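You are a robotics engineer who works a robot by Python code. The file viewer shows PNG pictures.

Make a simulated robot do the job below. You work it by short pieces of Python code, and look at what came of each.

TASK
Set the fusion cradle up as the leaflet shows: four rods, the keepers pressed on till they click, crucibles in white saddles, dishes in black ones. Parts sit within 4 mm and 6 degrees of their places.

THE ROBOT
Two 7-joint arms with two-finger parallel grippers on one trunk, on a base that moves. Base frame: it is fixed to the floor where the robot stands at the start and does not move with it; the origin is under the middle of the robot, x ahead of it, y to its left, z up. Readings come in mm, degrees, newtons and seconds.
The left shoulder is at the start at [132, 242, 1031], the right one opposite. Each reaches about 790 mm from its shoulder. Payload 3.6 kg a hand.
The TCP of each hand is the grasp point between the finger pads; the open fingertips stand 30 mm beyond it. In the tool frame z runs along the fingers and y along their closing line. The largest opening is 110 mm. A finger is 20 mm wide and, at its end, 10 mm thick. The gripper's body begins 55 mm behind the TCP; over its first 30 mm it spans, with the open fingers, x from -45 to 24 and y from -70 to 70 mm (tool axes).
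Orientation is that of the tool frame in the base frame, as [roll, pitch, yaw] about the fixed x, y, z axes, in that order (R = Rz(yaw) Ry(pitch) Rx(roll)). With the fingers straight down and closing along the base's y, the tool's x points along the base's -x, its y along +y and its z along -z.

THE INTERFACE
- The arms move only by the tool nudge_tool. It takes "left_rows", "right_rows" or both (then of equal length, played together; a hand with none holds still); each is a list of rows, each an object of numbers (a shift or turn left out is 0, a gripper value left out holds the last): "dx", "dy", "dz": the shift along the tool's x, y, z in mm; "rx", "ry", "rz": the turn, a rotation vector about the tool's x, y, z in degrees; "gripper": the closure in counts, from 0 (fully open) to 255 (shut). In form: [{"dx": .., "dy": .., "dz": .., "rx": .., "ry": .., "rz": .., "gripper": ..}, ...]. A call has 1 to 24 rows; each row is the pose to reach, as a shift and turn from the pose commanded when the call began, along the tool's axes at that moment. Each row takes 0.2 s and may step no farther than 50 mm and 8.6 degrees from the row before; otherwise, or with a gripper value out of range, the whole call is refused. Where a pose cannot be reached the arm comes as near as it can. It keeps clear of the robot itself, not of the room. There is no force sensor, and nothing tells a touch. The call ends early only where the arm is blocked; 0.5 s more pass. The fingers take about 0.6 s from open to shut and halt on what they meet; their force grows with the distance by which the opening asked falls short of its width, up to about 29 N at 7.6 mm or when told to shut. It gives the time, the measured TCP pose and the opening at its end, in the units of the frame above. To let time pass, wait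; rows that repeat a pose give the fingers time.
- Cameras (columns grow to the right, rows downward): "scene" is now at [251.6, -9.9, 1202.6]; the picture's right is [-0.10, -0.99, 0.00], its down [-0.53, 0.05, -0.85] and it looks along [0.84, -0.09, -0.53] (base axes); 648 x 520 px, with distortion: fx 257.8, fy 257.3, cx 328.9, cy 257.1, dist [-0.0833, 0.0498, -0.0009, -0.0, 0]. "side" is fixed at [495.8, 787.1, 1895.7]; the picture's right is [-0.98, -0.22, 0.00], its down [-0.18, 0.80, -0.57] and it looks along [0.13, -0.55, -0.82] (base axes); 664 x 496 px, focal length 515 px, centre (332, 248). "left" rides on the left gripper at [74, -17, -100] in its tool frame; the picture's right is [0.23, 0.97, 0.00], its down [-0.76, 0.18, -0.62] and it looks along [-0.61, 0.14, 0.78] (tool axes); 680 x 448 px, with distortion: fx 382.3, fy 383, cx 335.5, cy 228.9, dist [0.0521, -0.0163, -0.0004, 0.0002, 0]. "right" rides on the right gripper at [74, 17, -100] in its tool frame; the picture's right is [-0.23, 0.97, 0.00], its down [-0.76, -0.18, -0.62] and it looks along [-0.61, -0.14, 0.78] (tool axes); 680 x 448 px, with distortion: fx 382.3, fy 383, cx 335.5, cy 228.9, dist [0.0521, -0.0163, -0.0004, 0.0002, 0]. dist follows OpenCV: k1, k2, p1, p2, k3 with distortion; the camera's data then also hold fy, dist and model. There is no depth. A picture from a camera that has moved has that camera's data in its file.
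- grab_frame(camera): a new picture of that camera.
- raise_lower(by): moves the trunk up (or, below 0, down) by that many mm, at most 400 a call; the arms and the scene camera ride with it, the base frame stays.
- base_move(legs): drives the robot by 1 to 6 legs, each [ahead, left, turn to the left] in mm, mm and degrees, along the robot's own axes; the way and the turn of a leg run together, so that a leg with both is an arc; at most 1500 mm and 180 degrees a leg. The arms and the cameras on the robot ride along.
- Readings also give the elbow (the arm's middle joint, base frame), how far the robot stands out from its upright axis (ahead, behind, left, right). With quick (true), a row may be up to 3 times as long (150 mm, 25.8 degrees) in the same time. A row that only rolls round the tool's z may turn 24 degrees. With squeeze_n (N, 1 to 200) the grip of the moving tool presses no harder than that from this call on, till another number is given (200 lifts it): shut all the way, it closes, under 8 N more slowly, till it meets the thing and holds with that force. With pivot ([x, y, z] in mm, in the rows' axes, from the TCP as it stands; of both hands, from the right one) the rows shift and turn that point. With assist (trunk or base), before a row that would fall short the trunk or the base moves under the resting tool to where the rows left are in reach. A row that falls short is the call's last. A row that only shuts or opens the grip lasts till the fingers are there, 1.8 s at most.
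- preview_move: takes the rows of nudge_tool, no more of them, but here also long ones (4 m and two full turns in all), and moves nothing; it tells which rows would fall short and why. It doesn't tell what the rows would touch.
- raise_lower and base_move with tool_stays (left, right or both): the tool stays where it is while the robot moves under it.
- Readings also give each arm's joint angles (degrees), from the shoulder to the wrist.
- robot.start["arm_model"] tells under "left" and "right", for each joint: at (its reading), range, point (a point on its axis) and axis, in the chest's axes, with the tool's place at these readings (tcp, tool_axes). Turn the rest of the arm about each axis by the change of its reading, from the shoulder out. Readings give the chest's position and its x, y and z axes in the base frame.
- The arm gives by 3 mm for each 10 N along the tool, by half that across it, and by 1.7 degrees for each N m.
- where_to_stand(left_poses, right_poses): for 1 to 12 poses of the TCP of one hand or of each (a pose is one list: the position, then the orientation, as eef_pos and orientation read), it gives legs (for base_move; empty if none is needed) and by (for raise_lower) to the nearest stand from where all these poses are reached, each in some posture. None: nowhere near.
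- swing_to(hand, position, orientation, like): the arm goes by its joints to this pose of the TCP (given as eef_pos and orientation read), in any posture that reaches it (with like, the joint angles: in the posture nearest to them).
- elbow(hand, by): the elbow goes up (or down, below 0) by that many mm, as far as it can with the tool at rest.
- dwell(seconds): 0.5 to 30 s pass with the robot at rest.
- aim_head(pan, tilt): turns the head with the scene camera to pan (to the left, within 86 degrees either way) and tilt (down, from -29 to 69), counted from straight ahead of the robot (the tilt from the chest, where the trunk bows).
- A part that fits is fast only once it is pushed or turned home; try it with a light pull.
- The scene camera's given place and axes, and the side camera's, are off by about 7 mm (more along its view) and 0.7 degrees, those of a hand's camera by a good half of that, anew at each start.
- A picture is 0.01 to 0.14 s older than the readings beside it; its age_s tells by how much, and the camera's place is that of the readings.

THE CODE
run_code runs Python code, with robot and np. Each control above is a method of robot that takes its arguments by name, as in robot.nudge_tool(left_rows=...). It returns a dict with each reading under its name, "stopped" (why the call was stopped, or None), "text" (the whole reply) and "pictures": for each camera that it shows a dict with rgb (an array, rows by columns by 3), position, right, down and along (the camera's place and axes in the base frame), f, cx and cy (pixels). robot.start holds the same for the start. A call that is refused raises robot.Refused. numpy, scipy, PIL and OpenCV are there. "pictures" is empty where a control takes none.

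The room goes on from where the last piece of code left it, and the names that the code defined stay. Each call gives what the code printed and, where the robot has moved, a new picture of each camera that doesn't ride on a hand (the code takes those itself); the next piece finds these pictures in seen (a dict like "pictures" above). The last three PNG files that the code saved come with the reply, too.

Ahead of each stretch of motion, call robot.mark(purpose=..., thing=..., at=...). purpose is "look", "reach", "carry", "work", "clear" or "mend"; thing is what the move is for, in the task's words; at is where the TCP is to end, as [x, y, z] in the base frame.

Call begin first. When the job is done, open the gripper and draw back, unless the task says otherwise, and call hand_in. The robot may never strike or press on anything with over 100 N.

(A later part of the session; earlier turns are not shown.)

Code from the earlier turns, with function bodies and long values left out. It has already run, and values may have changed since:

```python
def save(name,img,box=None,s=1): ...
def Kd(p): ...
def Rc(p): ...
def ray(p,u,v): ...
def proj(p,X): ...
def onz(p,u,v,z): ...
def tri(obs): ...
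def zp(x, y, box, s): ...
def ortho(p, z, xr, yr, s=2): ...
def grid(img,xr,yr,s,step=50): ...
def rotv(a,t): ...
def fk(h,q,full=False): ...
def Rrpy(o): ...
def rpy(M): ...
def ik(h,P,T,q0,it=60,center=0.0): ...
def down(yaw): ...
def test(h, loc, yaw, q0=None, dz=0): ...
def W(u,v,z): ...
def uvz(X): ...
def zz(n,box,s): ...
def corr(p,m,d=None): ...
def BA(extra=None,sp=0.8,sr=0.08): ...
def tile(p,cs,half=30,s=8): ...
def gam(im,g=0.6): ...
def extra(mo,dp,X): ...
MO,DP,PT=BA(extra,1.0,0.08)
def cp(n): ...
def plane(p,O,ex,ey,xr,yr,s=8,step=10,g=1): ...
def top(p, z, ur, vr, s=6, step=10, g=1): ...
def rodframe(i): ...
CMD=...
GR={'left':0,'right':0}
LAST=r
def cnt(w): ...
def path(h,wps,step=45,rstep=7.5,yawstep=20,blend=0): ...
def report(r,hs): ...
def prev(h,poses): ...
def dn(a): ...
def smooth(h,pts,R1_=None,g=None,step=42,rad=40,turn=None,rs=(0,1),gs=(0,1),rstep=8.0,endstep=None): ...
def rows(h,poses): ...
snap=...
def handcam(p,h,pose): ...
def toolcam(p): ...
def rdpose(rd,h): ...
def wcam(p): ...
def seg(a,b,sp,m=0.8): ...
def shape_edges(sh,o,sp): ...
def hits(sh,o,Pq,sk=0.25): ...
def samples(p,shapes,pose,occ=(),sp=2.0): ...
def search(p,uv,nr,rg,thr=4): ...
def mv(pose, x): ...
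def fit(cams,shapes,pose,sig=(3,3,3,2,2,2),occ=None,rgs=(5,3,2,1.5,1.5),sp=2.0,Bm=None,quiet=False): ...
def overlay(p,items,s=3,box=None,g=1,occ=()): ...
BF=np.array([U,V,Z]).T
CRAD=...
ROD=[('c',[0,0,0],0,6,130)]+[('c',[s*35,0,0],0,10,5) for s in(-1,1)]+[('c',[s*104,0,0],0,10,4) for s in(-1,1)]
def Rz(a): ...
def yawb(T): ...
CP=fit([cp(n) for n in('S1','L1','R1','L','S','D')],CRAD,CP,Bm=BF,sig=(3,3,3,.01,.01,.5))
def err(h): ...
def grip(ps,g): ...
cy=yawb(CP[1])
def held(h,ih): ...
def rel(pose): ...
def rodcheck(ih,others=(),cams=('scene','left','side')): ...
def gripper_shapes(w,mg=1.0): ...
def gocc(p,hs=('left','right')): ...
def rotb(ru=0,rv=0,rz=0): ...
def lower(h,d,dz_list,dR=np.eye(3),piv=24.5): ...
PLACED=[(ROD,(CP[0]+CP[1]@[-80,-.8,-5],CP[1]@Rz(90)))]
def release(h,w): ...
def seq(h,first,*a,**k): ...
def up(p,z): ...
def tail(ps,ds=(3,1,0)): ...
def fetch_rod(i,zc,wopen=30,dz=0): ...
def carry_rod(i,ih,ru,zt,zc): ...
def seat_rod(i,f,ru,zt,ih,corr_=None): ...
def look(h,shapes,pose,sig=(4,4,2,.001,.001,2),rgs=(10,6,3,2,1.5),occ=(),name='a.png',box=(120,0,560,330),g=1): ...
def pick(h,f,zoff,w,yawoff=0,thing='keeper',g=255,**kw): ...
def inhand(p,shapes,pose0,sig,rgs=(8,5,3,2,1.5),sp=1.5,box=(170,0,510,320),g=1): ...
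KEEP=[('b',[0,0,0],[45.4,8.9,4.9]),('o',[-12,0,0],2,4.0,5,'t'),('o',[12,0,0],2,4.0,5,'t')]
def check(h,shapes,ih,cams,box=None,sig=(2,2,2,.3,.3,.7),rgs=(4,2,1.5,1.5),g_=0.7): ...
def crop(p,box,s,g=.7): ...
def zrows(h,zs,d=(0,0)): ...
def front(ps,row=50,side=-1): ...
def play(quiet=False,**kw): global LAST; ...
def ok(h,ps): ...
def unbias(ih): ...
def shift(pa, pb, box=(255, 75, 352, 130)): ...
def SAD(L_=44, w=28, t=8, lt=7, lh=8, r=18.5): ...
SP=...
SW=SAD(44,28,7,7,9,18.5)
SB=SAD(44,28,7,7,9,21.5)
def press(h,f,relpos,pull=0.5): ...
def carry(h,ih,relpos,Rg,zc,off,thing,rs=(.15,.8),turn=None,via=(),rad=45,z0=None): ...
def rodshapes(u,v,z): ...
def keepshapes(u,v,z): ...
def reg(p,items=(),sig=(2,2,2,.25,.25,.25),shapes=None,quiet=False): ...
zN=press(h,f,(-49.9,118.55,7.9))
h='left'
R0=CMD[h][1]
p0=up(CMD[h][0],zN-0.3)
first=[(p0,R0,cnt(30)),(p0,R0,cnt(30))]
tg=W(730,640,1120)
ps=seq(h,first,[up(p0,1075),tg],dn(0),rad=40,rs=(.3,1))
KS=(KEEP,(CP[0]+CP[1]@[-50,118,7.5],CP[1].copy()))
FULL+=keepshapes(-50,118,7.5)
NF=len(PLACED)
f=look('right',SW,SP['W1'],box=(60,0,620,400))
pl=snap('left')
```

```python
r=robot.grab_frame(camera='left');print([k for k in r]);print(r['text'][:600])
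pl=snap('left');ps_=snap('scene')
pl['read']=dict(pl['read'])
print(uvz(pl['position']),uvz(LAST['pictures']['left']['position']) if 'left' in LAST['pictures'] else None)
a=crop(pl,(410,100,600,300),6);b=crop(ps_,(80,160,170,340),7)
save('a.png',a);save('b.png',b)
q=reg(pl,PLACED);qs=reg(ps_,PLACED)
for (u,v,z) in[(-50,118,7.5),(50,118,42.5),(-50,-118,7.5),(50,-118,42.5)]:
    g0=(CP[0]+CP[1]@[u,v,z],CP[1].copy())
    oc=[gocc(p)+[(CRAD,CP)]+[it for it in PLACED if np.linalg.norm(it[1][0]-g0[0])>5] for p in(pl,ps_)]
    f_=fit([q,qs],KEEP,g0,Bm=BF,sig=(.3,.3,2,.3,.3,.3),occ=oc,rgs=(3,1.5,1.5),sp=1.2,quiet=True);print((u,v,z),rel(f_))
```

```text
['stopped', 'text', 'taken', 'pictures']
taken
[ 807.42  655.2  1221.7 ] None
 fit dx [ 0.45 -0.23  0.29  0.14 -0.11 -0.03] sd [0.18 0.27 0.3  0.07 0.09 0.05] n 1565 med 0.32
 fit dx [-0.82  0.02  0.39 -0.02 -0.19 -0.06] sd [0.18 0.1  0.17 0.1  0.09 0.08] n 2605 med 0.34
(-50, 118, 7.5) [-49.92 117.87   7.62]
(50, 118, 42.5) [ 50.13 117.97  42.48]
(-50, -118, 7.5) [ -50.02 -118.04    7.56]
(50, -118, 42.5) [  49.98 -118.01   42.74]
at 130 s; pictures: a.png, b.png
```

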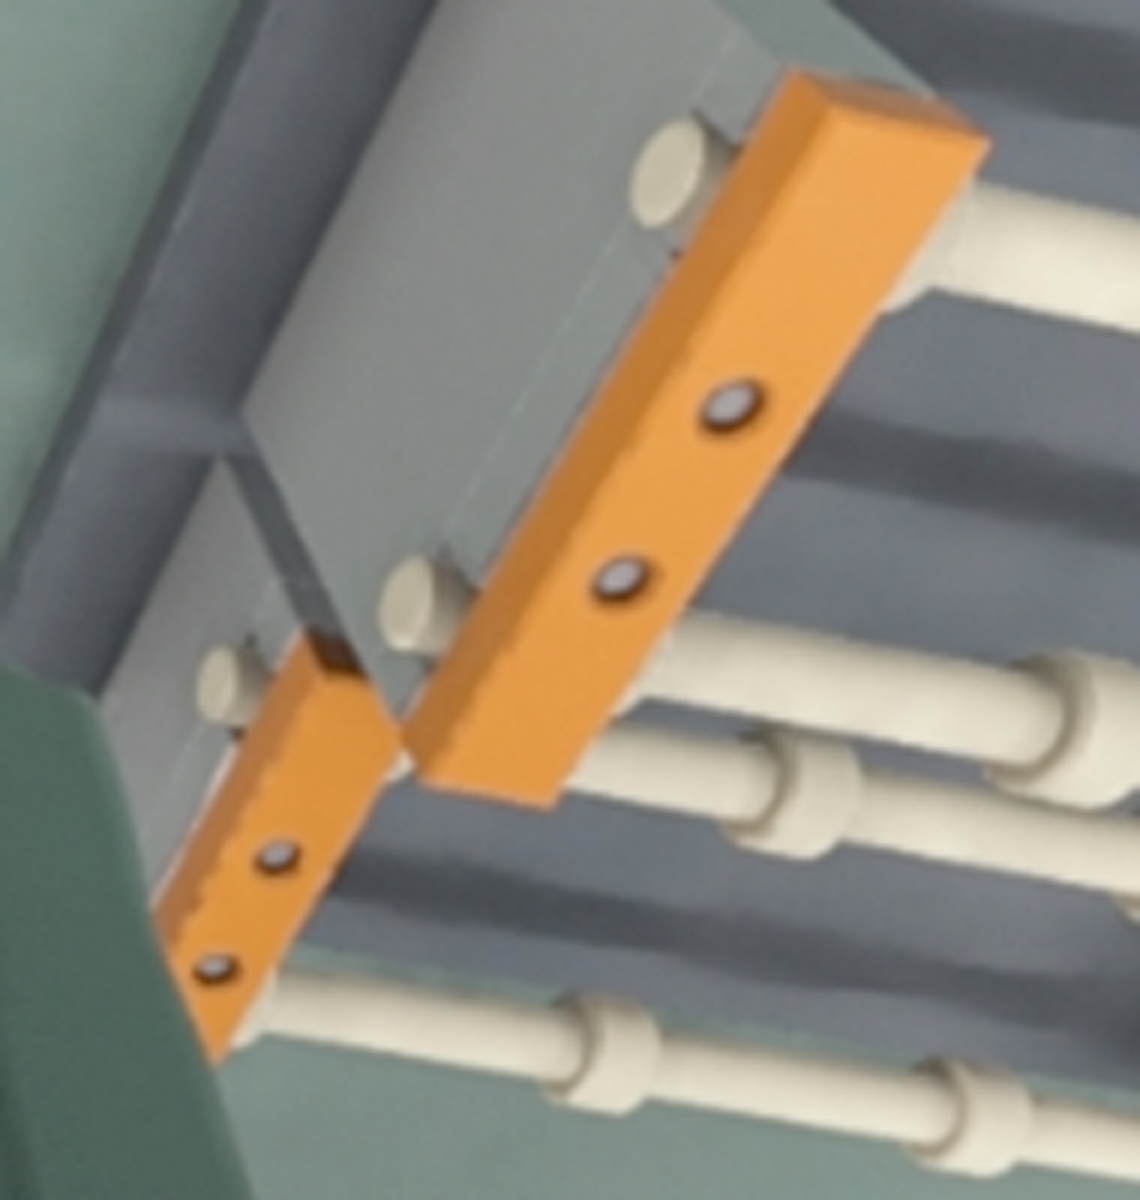

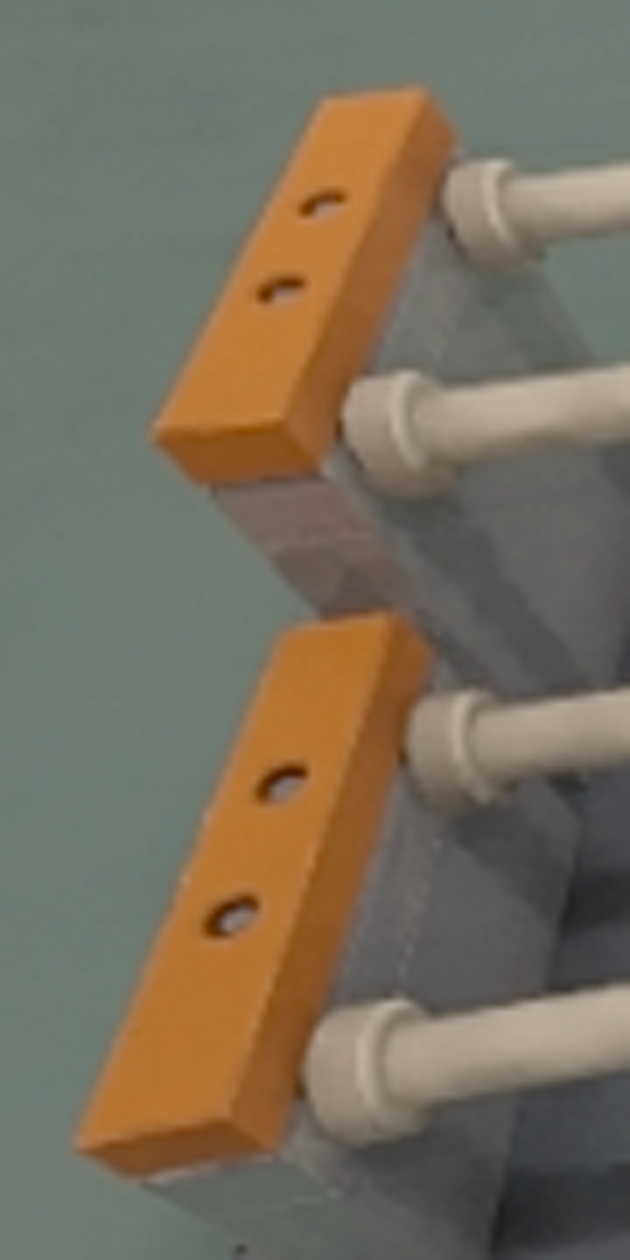

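```python
h='right'
PR_W1=snap('right','RW1')
print(err(h),uvz(f[0]))
fW=(up(f[0],894.3)+W(-.3,0,0),f[1])
pick(h,fW,18.5,98,yawoff=-90,thing='white saddle')
P_,T=rdpose(LAST,h)
ih0=(T.T@(fW[0]-P_),T.T@fW[1]);print(ih0[0])
p=snap(h);ih,im=inhand(p,SW,ih0,(2,2,2,1,1,2),box=(100,0,580,340));save('a.png',im)
```

```text
[ 1.52 -0.49 -3.1 ] [506.2  -27.49 893.52]
right uvz [505.99 -28.78 911.8 ] err [ 1.36 -1.45 -3.48] rot err [ 0.1  -0.   -0.01] w 87.7 q [121, 95, -85, 142, -121, 128, 4] elb [ 299. -222. 1035.]
t 132.3 stopped None chest [338.6, 275.3, 1039.5]
[-0.11 -1.26 17.5 ]
 fit dx [-0.5   0.94  1.24 -0.03  0.05  0.09] sd [0.14 0.13 0.24 0.43 0.26 0.23] n 296 med 0.30
 in hand [-0.61 -0.32 18.75] [-0.03  0.05  0.09]
at 132 s; pictures: scene, side, a.png
```

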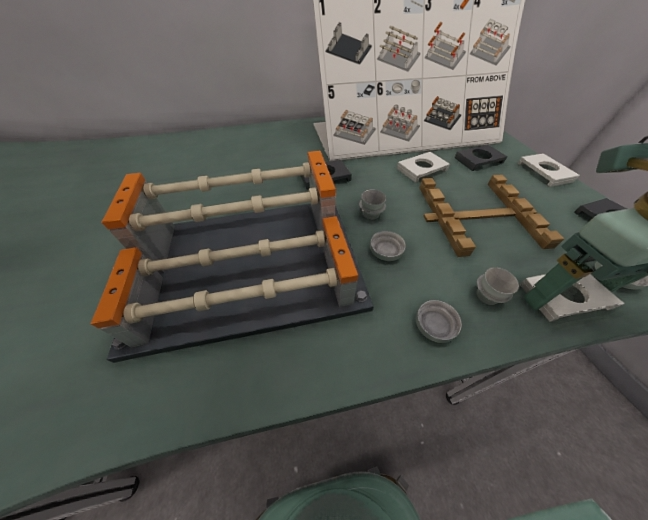

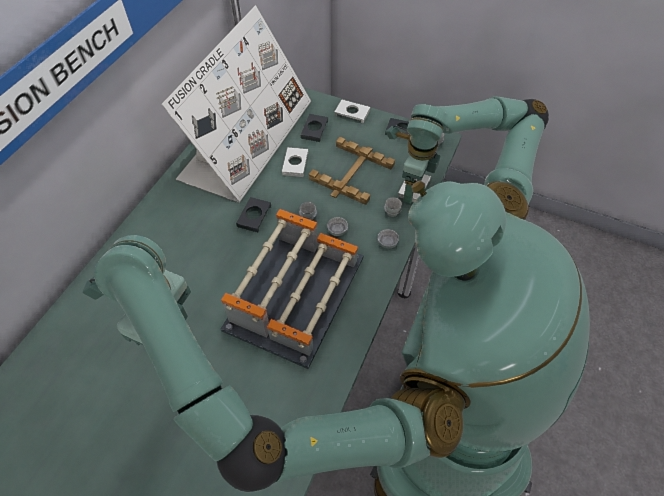

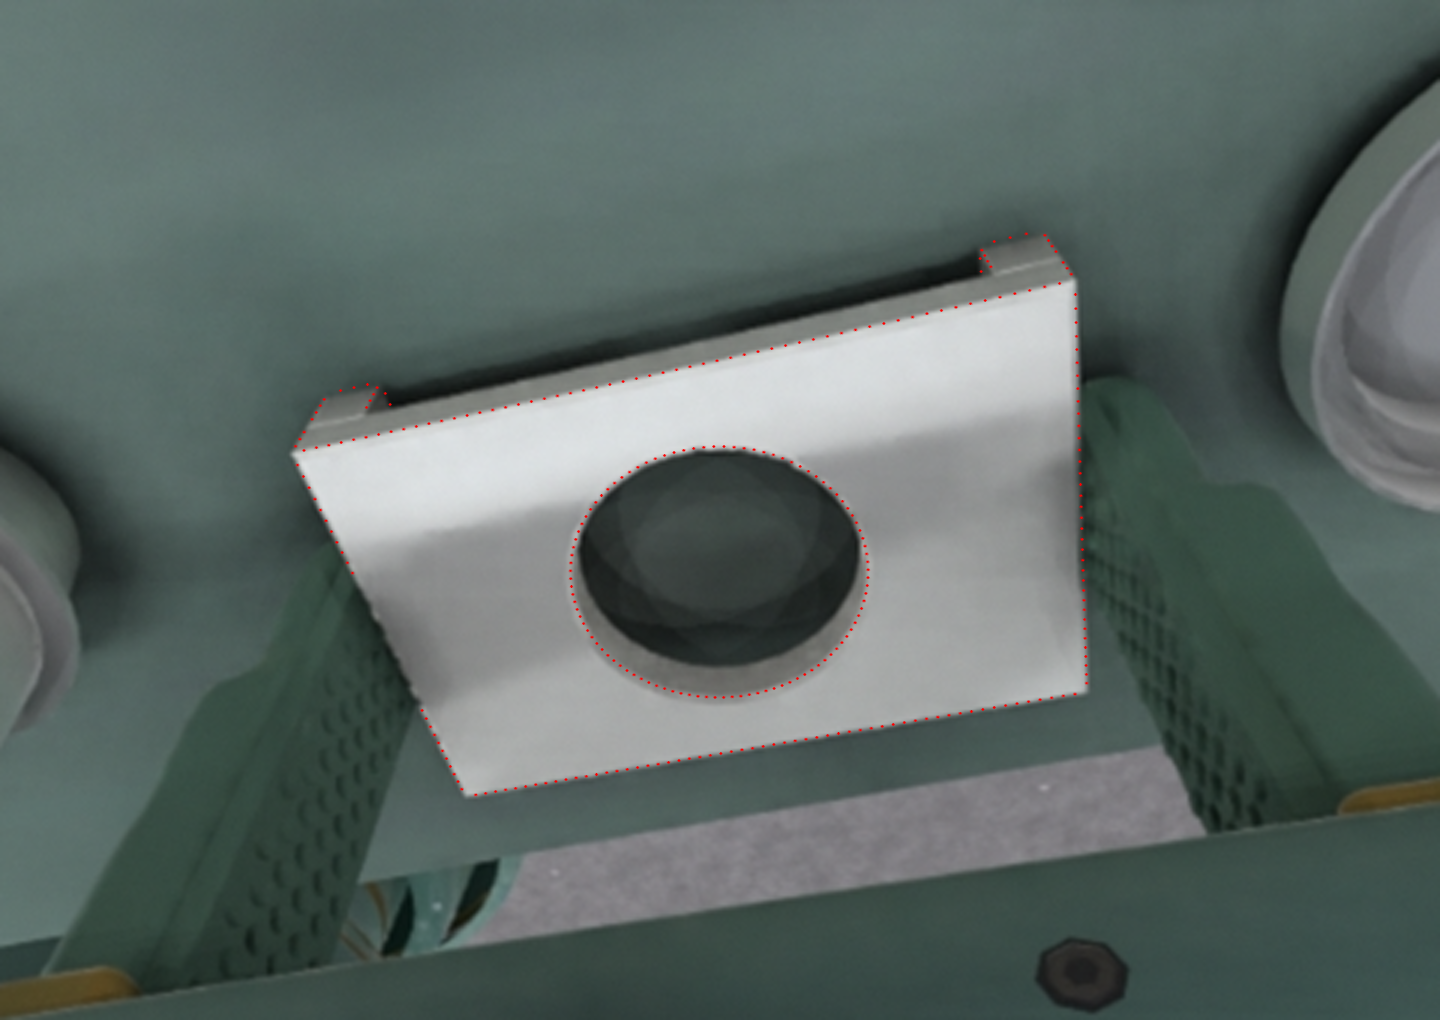

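```python
print(ROD)
for it in PLACED[:4]:
    oc=[gocc(p_)+[(CRAD,CP)]+[x for x in PLACED if x is not it] for p_ in(pl,ps_)]
    f_=fit([q,qs],it[0],it[1],Bm=BF,sig=(.1,2,.1,.01,.01,.01),occ=oc,rgs=(2,1.5,1.5),sp=1.0,quiet=True);print(rel(it[1]),rel(f_))
offR=(2.5,1.5,-1.5)
Rg=dn(90+cy-0.7+0.35-0.09)
carry(h,ih,(50,69.4,58),Rg,1055,offR,'white saddle',rs=(.12,.75))
f=check(h,SW,ih,['right','left','scene'])
```

```text
[('c', [0, 0, 0], 0, 6, 130), ('c', [-35, 0, 0], 0, 10, 5), ('c', [35, 0, 0], 0, 10, 5), ('c', [-104, 0, 0], 0, 10, 4), ('c', [104, 0, 0], 0, 10, 4)]
[-80.43  -0.58  -5.01] [-80.34   0.49  -5.04]
[-20.51   1.22  -5.09] [-20.43   1.17  -5.07]
[19.78  0.87 29.81] [19.77  0.69 29.78]
[79.63 -0.75 29.69] [79.61 -0.79 29.71]
every row is in reach 22
right uvz [ 697.55  441.1  1013.3 ] err [ 2.12 -1.77 -3.07] rot err [0.  0.1 0.1] w 87.7 q [132, -12, -90, 57, -110, 122, -62] elb [ 571.  183. 1155.]
t 136.8 stopped None chest [339.9, 274.2, 1036.3]
 fit dx [ 0.22 -1.27 -0.56  0.25 -0.3   0.04] sd [0.11 0.1  0.26 0.1  0.11 0.05] n 664 med 0.43
readings [49.58 66.13 56.43] yaw 179.53 up leans [-0.03 -0.05]
 fit dx [-0.06  1.49  0.23 -0.06  0.03  0.14] sd [0.1  0.17 0.27 0.22 0.24 0.21] n 338 med 0.39
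['right'] [49.53 67.63 56.66] yaw 179.67 up leans [0. 0.]
 fit dx [-0.05  1.96  1.12  0.18 -0.14  0.21] sd [0.09 0.11 0.16 0.19 0.2  0.18] n 898 med 0.42
['right', 'left', 'scene'] [49.54 68.09 57.54] yaw 179.74 up leans [-0.17 -0.23]
at 137 s; pictures: scene, side, a.png, b.png
```

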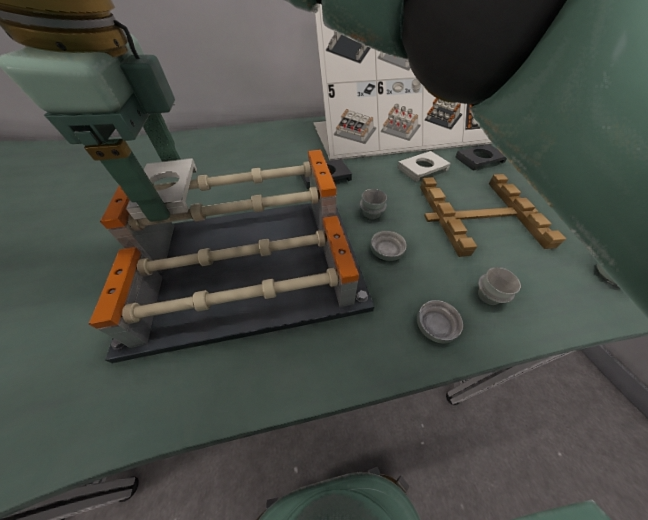

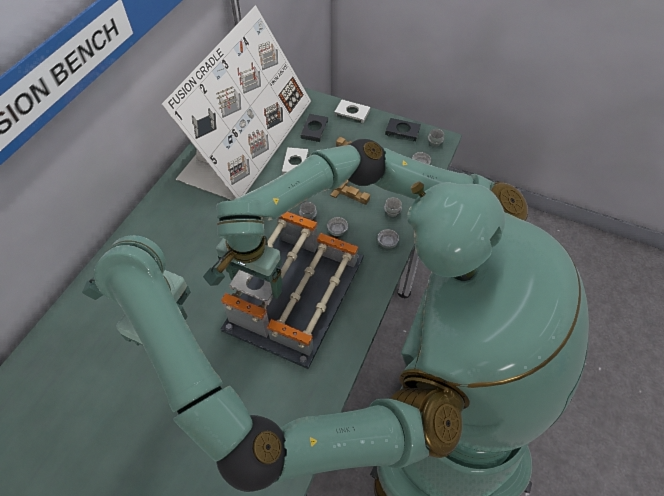

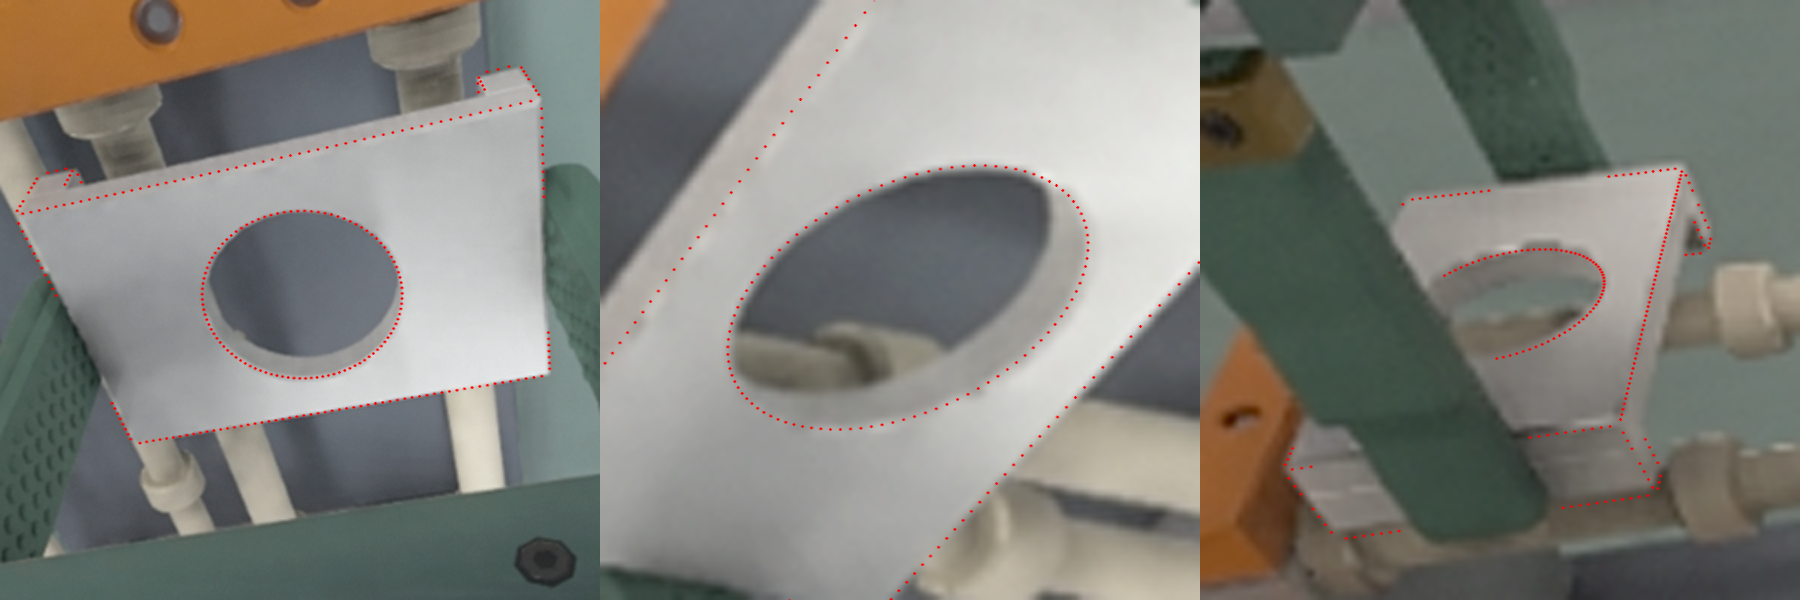

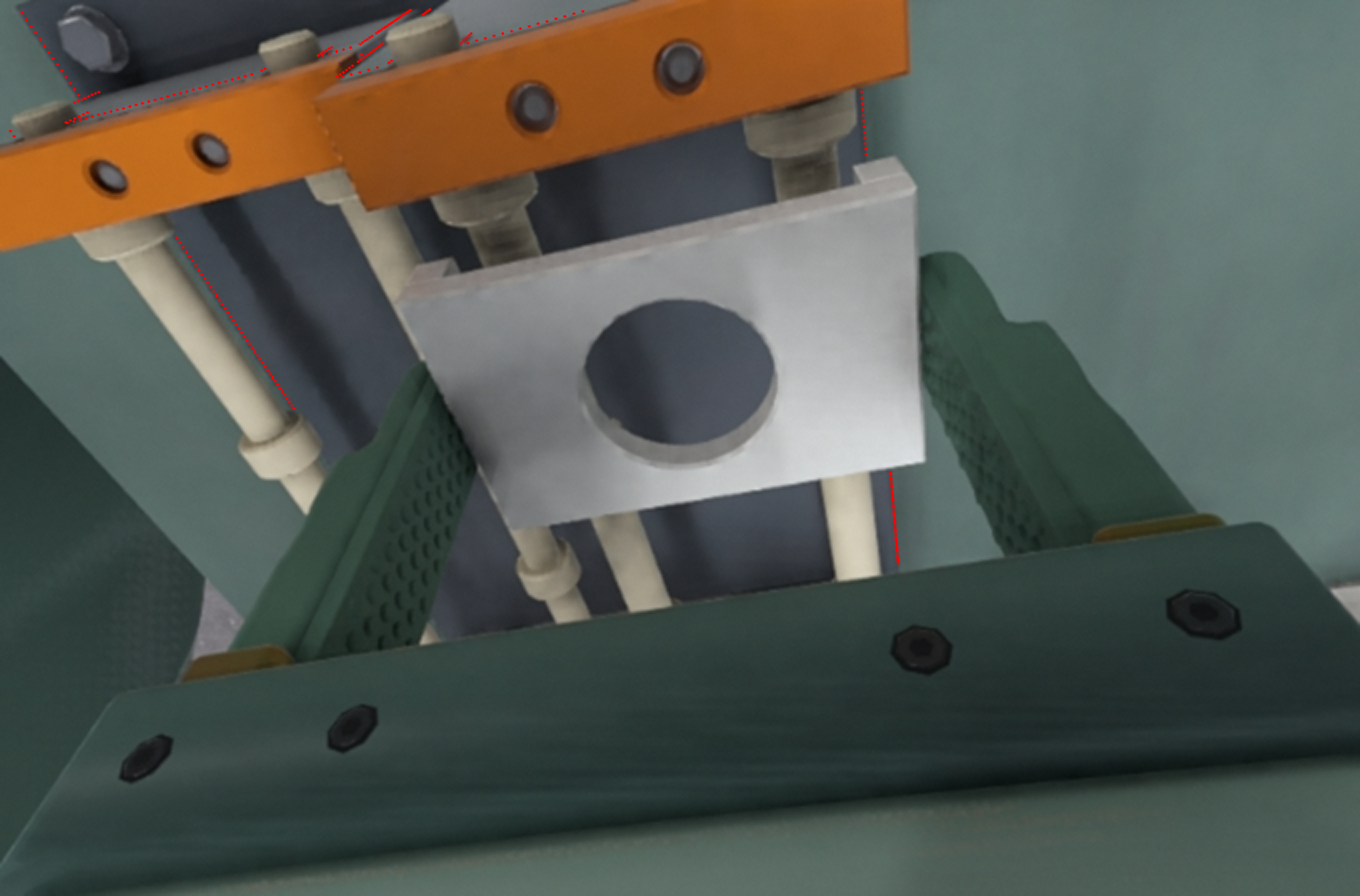

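```python
ps=lower(h,(0.2,1.9),[-1.5,-6,-11,-14,-14.5,-14.5],rotb(0,0,-0.2))
robot.mark(purpose='carry',thing='white saddle',at=list(ps[-1][0]))
play(right=ps)
f=check(h,SW,ih,['right','left','scene'])
```

```text
right uvz [698.16 444.28 999.8 ] err [ 2.52 -0.5  -2.07] rot err [ 0.1 -0.  -0.1] w 87.7 q [130, -12, -90, 58, -111, 121, -60] elb [ 576.  185. 1140.]
t 138.1 stopped None chest [339.9, 274.1, 1036.3]
 fit dx [ 0.8  -0.35  0.35 -0.2  -0.18  0.29] sd [0.14 0.1  0.29 0.11 0.12 0.06] n 501 med 0.35
readings [50.22 69.34 42.92] yaw 179.13 up leans [-0.13 -0.15]
 fit dx [-0.45 -0.17 -0.4   0.03 -0.06 -0.11] sd [0.12 0.17 0.29 0.22 0.25 0.17] n 332 med 0.34
['right'] [49.77 69.17 42.52] yaw 179.02 up leans [-0.19 -0.18]
 fit dx [-0.41  0.09 -0.06  0.23 -0.22 -0.06] sd [0.1  0.13 0.22 0.2  0.22 0.16] n 799 med 0.70
['right', 'left', 'scene'] [49.81 69.43 42.86] yaw 179.06 up leans [-0.35 -0.38]
at 138 s; pictures: scene, side, a.png, b.png
```

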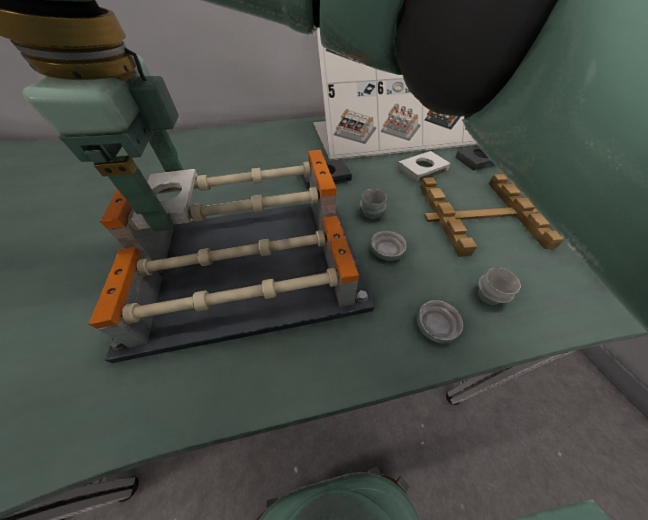

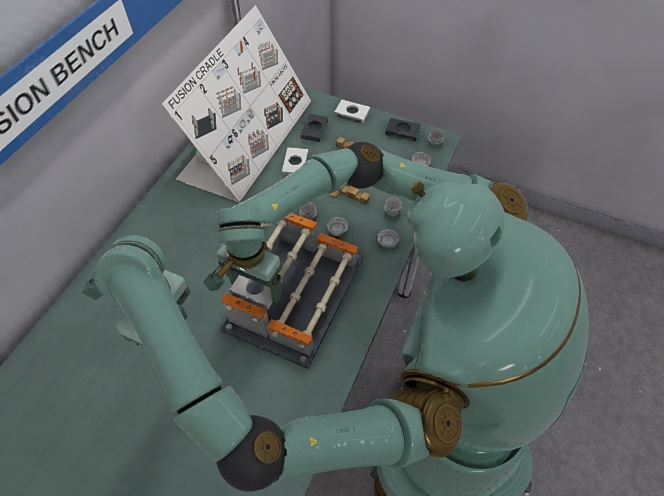

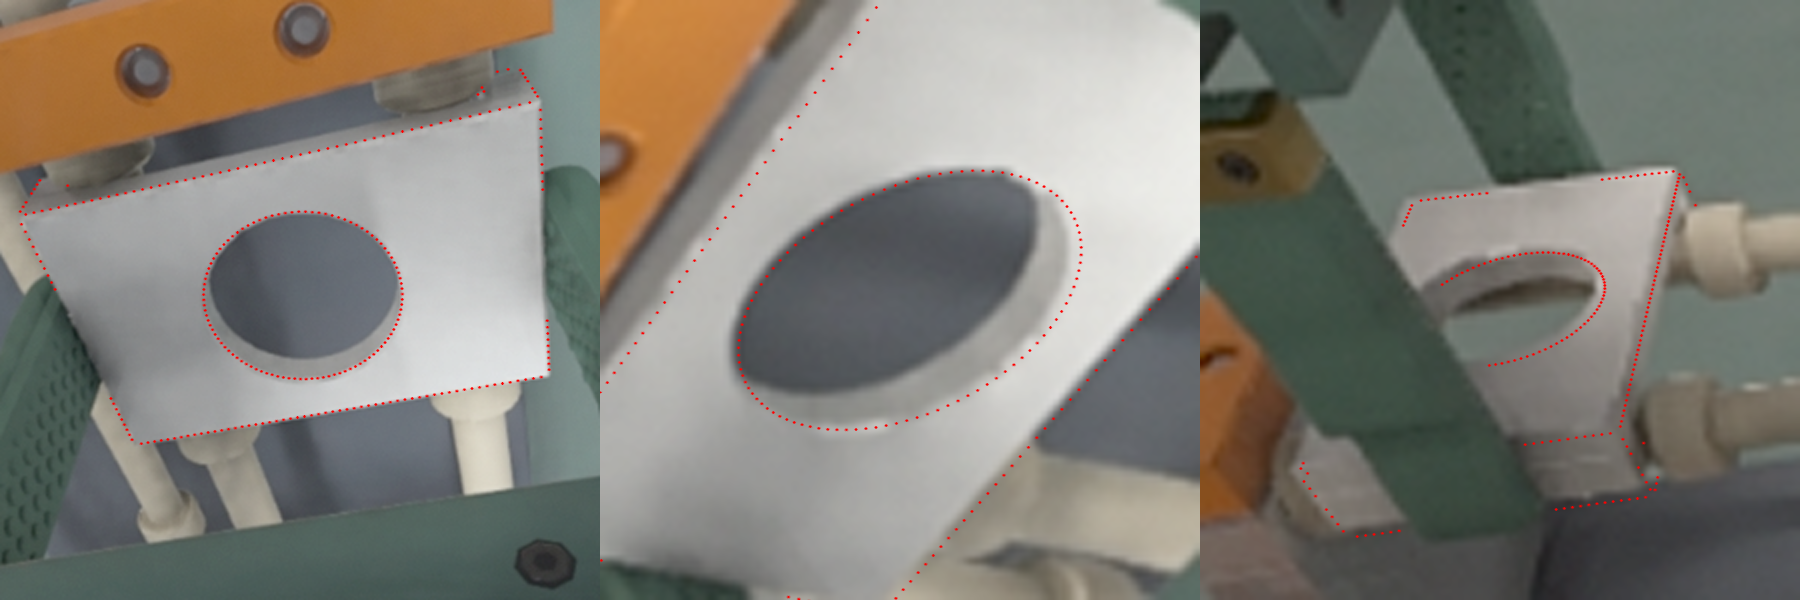

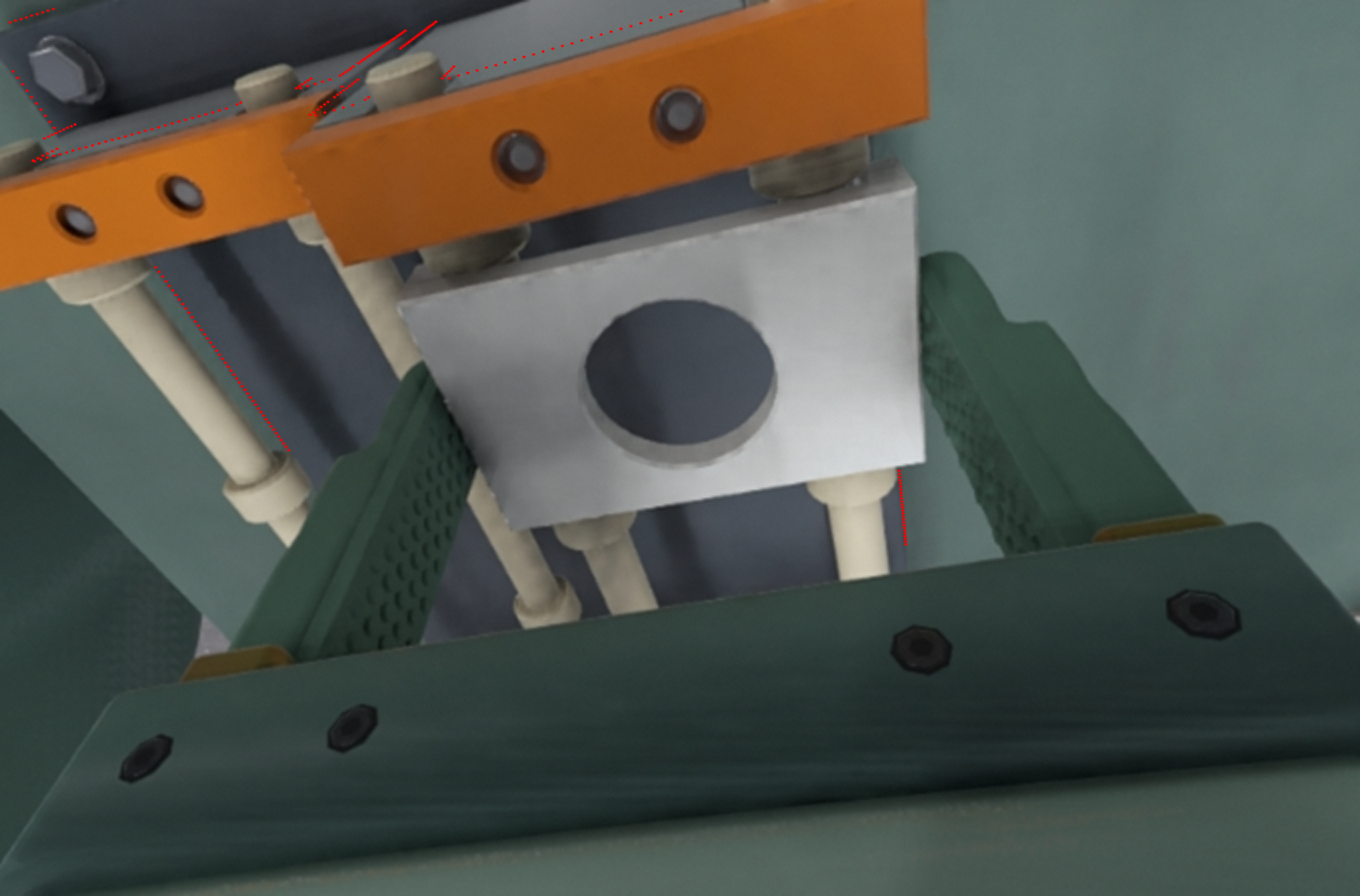

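```python
def seat(shapes,u,v,z): return (shapes,(CP[0]+CP[1]@[u,v,z],CP[1].copy()))
def goto(h,wrel,pts,Rg,w,thing,prev,rs=(.2,.95),gs=(.3,.9),rad=45,turn=None,hold=1):
    p0,R0=CMD[h];first=[(p0,R0,cnt(wrel))]
    ps=seq(h,first,pts,Rg,cnt(w),rs=rs,gs=gs,rad=rad,endstep=12,turn=turn)
    ps+=[ps[-1]]*hold
    ok(h,ps)
    robot.mark(purpose='clear',thing=prev,at=list(p0))
    play(**{h:first},quiet=True);print('opened to',LAST[h+'_width'])
    robot.mark(purpose='reach',thing=thing,at=list(pts[-1]))
    play(**{h:ps[1:]})
offR=(2.1,0,-2.0)
p0=CMD[h][0];t=SP['W2'][0]
goto(h,99,[up(p0,1048),W(790,130,1048),up(t,965)-W(1.5,-.5,0)],dn(17.4),99,'white saddle','white saddle')
PLACED.append(seat(SW,49.8,69.5,42.9))
f=look(h,SW,SP['W2'],box=(60,0,620,400))
```

```text
every row is in reach 15
opened to 98.6
right uvz [823.05  20.83 960.9 ] err [ 1.15 -1.21 -4.1 ] rot err [ 0.09 -0.29 -0.1 ] w 98.6 q [125, 38, -98, 63, -121, 122, -34] elb [ 552.  -76. 1100.]
t 141.8 stopped None chest [339.8, 275.9, 1038.6]
 fit dx [-1.34 -0.68 -1.44  0.   -0.   -0.09] sd [0.14 0.1  0.3  0.   0.   0.17] n 308 med 0.25
 seen at [822.05  20.86 893.67] yaw 107.29
at 142 s; pictures: scene, side, a.png
```

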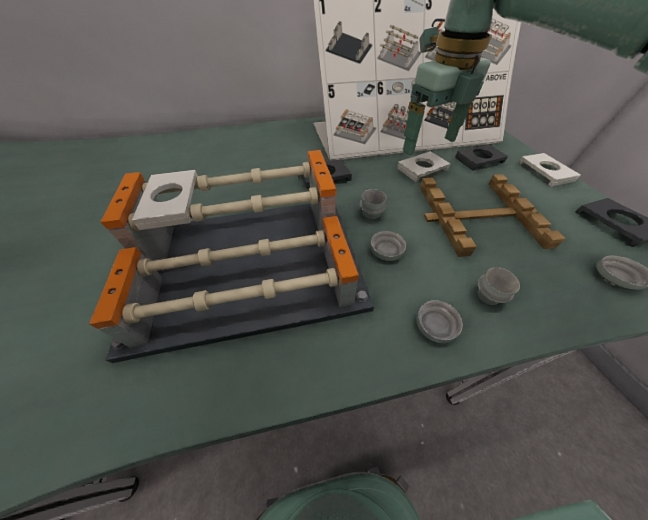

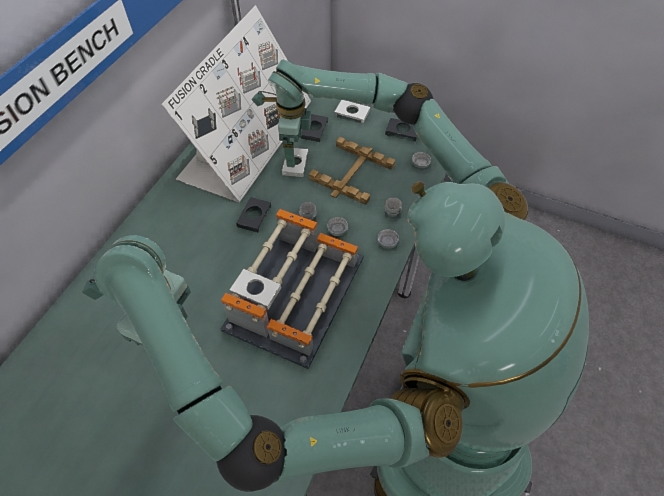

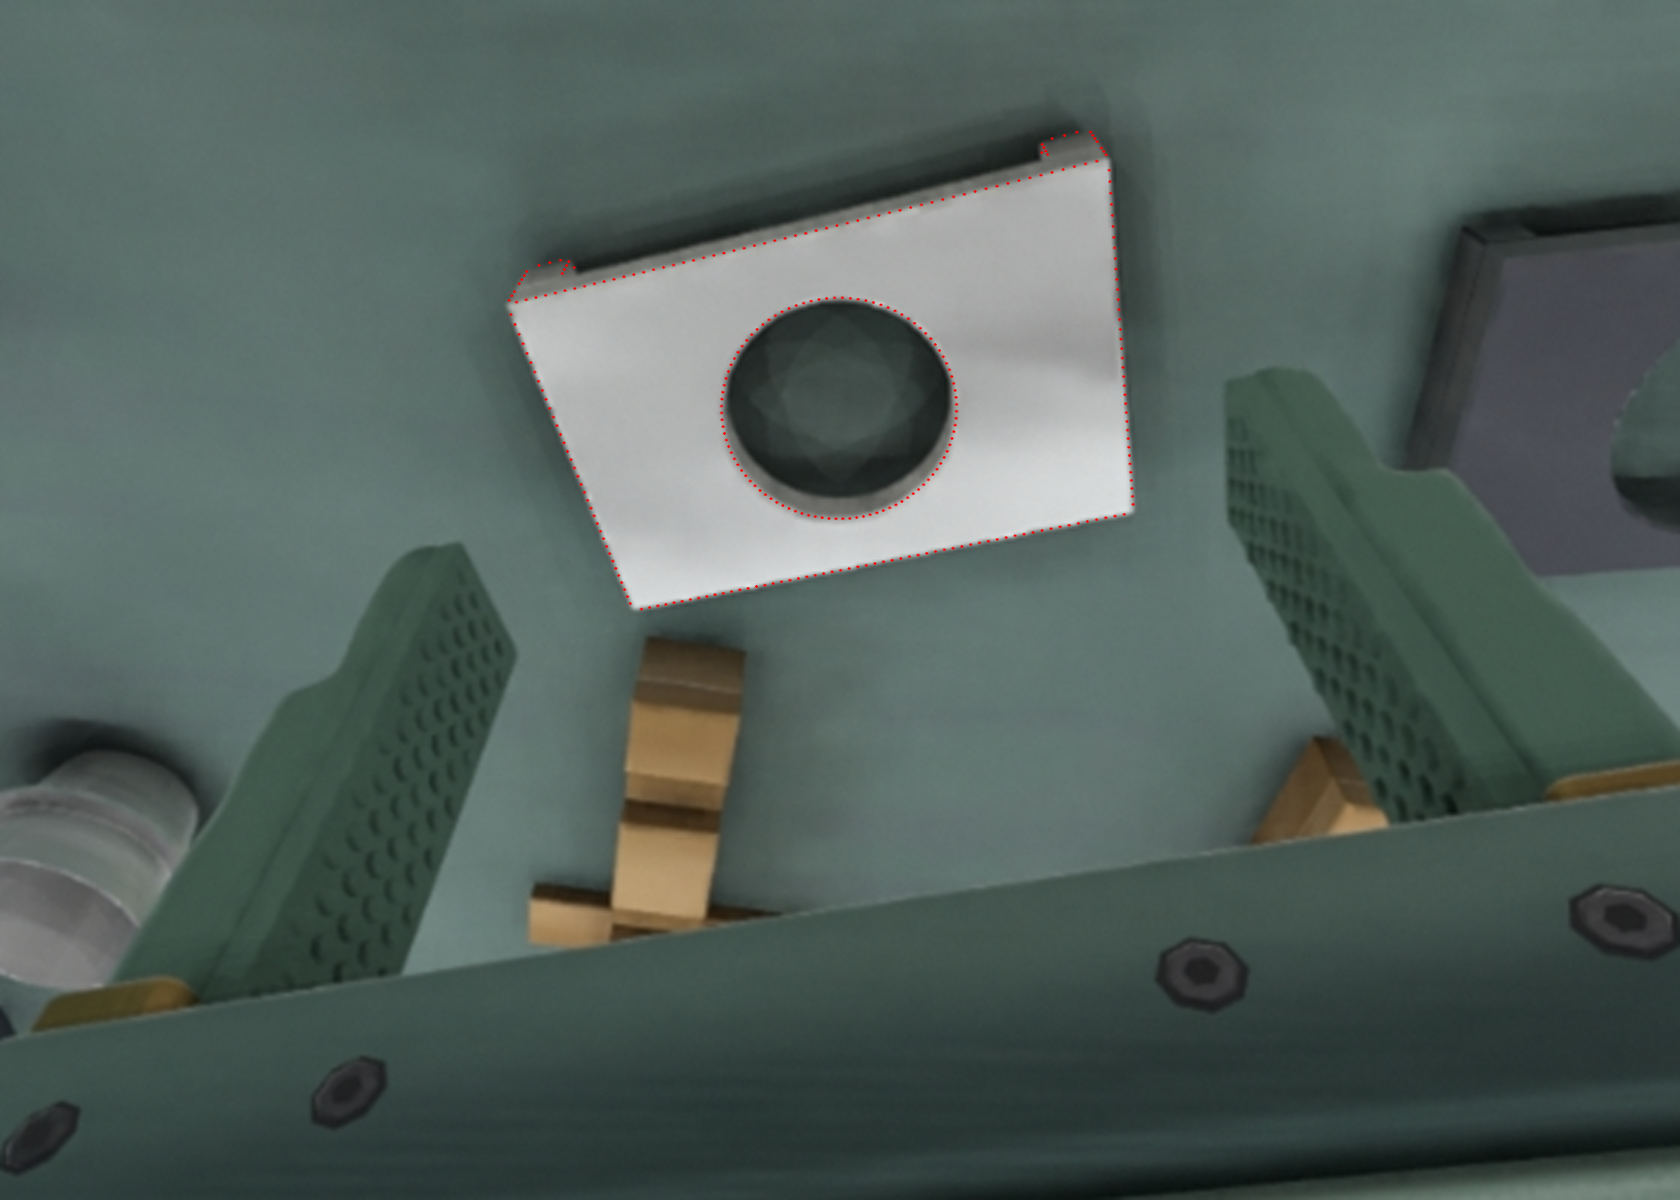

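```python
def take(shapes,f,zoff,w,yawoff,thing,**kw):
    fW=(up(f[0],894.3),f[1])
    pick(h,fW,zoff,w,yawoff=yawoff,thing=thing,**kw)
    P_,T=rdpose(LAST,h)
    ih0=(T.T@(fW[0]-P_),T.T@fW[1])
    p=snap(h);ih,im=inhand(p,shapes,ih0,(2,2,2,1,1,2),box=(100,0,580,340));save('c.png',im,None,.6)
    return ih
def aim(ih,yaw,base=90):
    """tool orientation, straight down, that puts the held part's long axis at this yaw (mod 180) in the cradle"""
    e=yawb(dn(base)@ih[1])-cy-yaw;e=(e+90)%180-90;assert abs(e)<8,e
    return dn(base-e)
ih=take(SW,f,18.5,98,-90,'white saddle')
assert 85<LAST['right_width']<90
carry(h,ih,(49.7,0,58),aim(ih,-0.5),1055,offR,'white saddle',rs=(.15,.75),via=[W(790,140,1055)])
f=check(h,SW,ih,['right','left','scene'])
```

```text
right uvz [821.87  21.11 913.9 ] err [ 0.75 -0.72 -2.18] rot err [-0.01 -0.32 -0.07] w 87.9 q [119, 40, -96, 67, -121, 116, -28] elb [ 551.  -84. 1080.]
t 144.0 stopped None chest [339.8, 275.8, 1038.5]
 fit dx [-0.21 -0.52  1.44 -0.01  0.04  0.07] sd [0.14 0.13 0.25 0.46 0.28 0.25] n 297 med 0.32
 in hand [-0.22 -0.26 21.04] [-0.01  0.04  0.07]
every row is in reach 19
right uvz [ 695.99  374.69 1016.3 ] err [ 0.48  0.1  -2.87] rot err [-0.2  -0.3  -0.12] w 87.9 q [129, 2, -87, 73, -114, 124, -59] elb [ 590.  111. 1151.]
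t 148.1 stopped None chest [339.3, 275.4, 1040.2]
 fit dx [-0.16 -1.37 -0.95  0.05 -0.15  0.01] sd [0.12 0.18 0.29 0.11 0.14 0.06] n 494 med 0.34
readings [48.19  0.03 57.13] yaw 179.38 up leans [-0.2   0.46]
 fit dx [ 0.2   1.36  0.83  0.04 -0.05  0.07] sd [0.12 0.16 0.26 0.22 0.25 0.21] n 343 med 0.39
['right'] [48.39  1.39 57.96] yaw 179.45 up leans [-0.25  0.42]
 fit dx [ 0.2   1.45  0.98  0.02 -0.07  0.1 ] sd [0.1  0.11 0.17 0.19 0.22 0.18] n 760 med 0.48
['right', 'left', 'scene'] [48.39  1.48 58.11] yaw 179.48 up leans [-0.28  0.44]
at 148 s; pictures: scene, side, c.png, a.png, b.png
```

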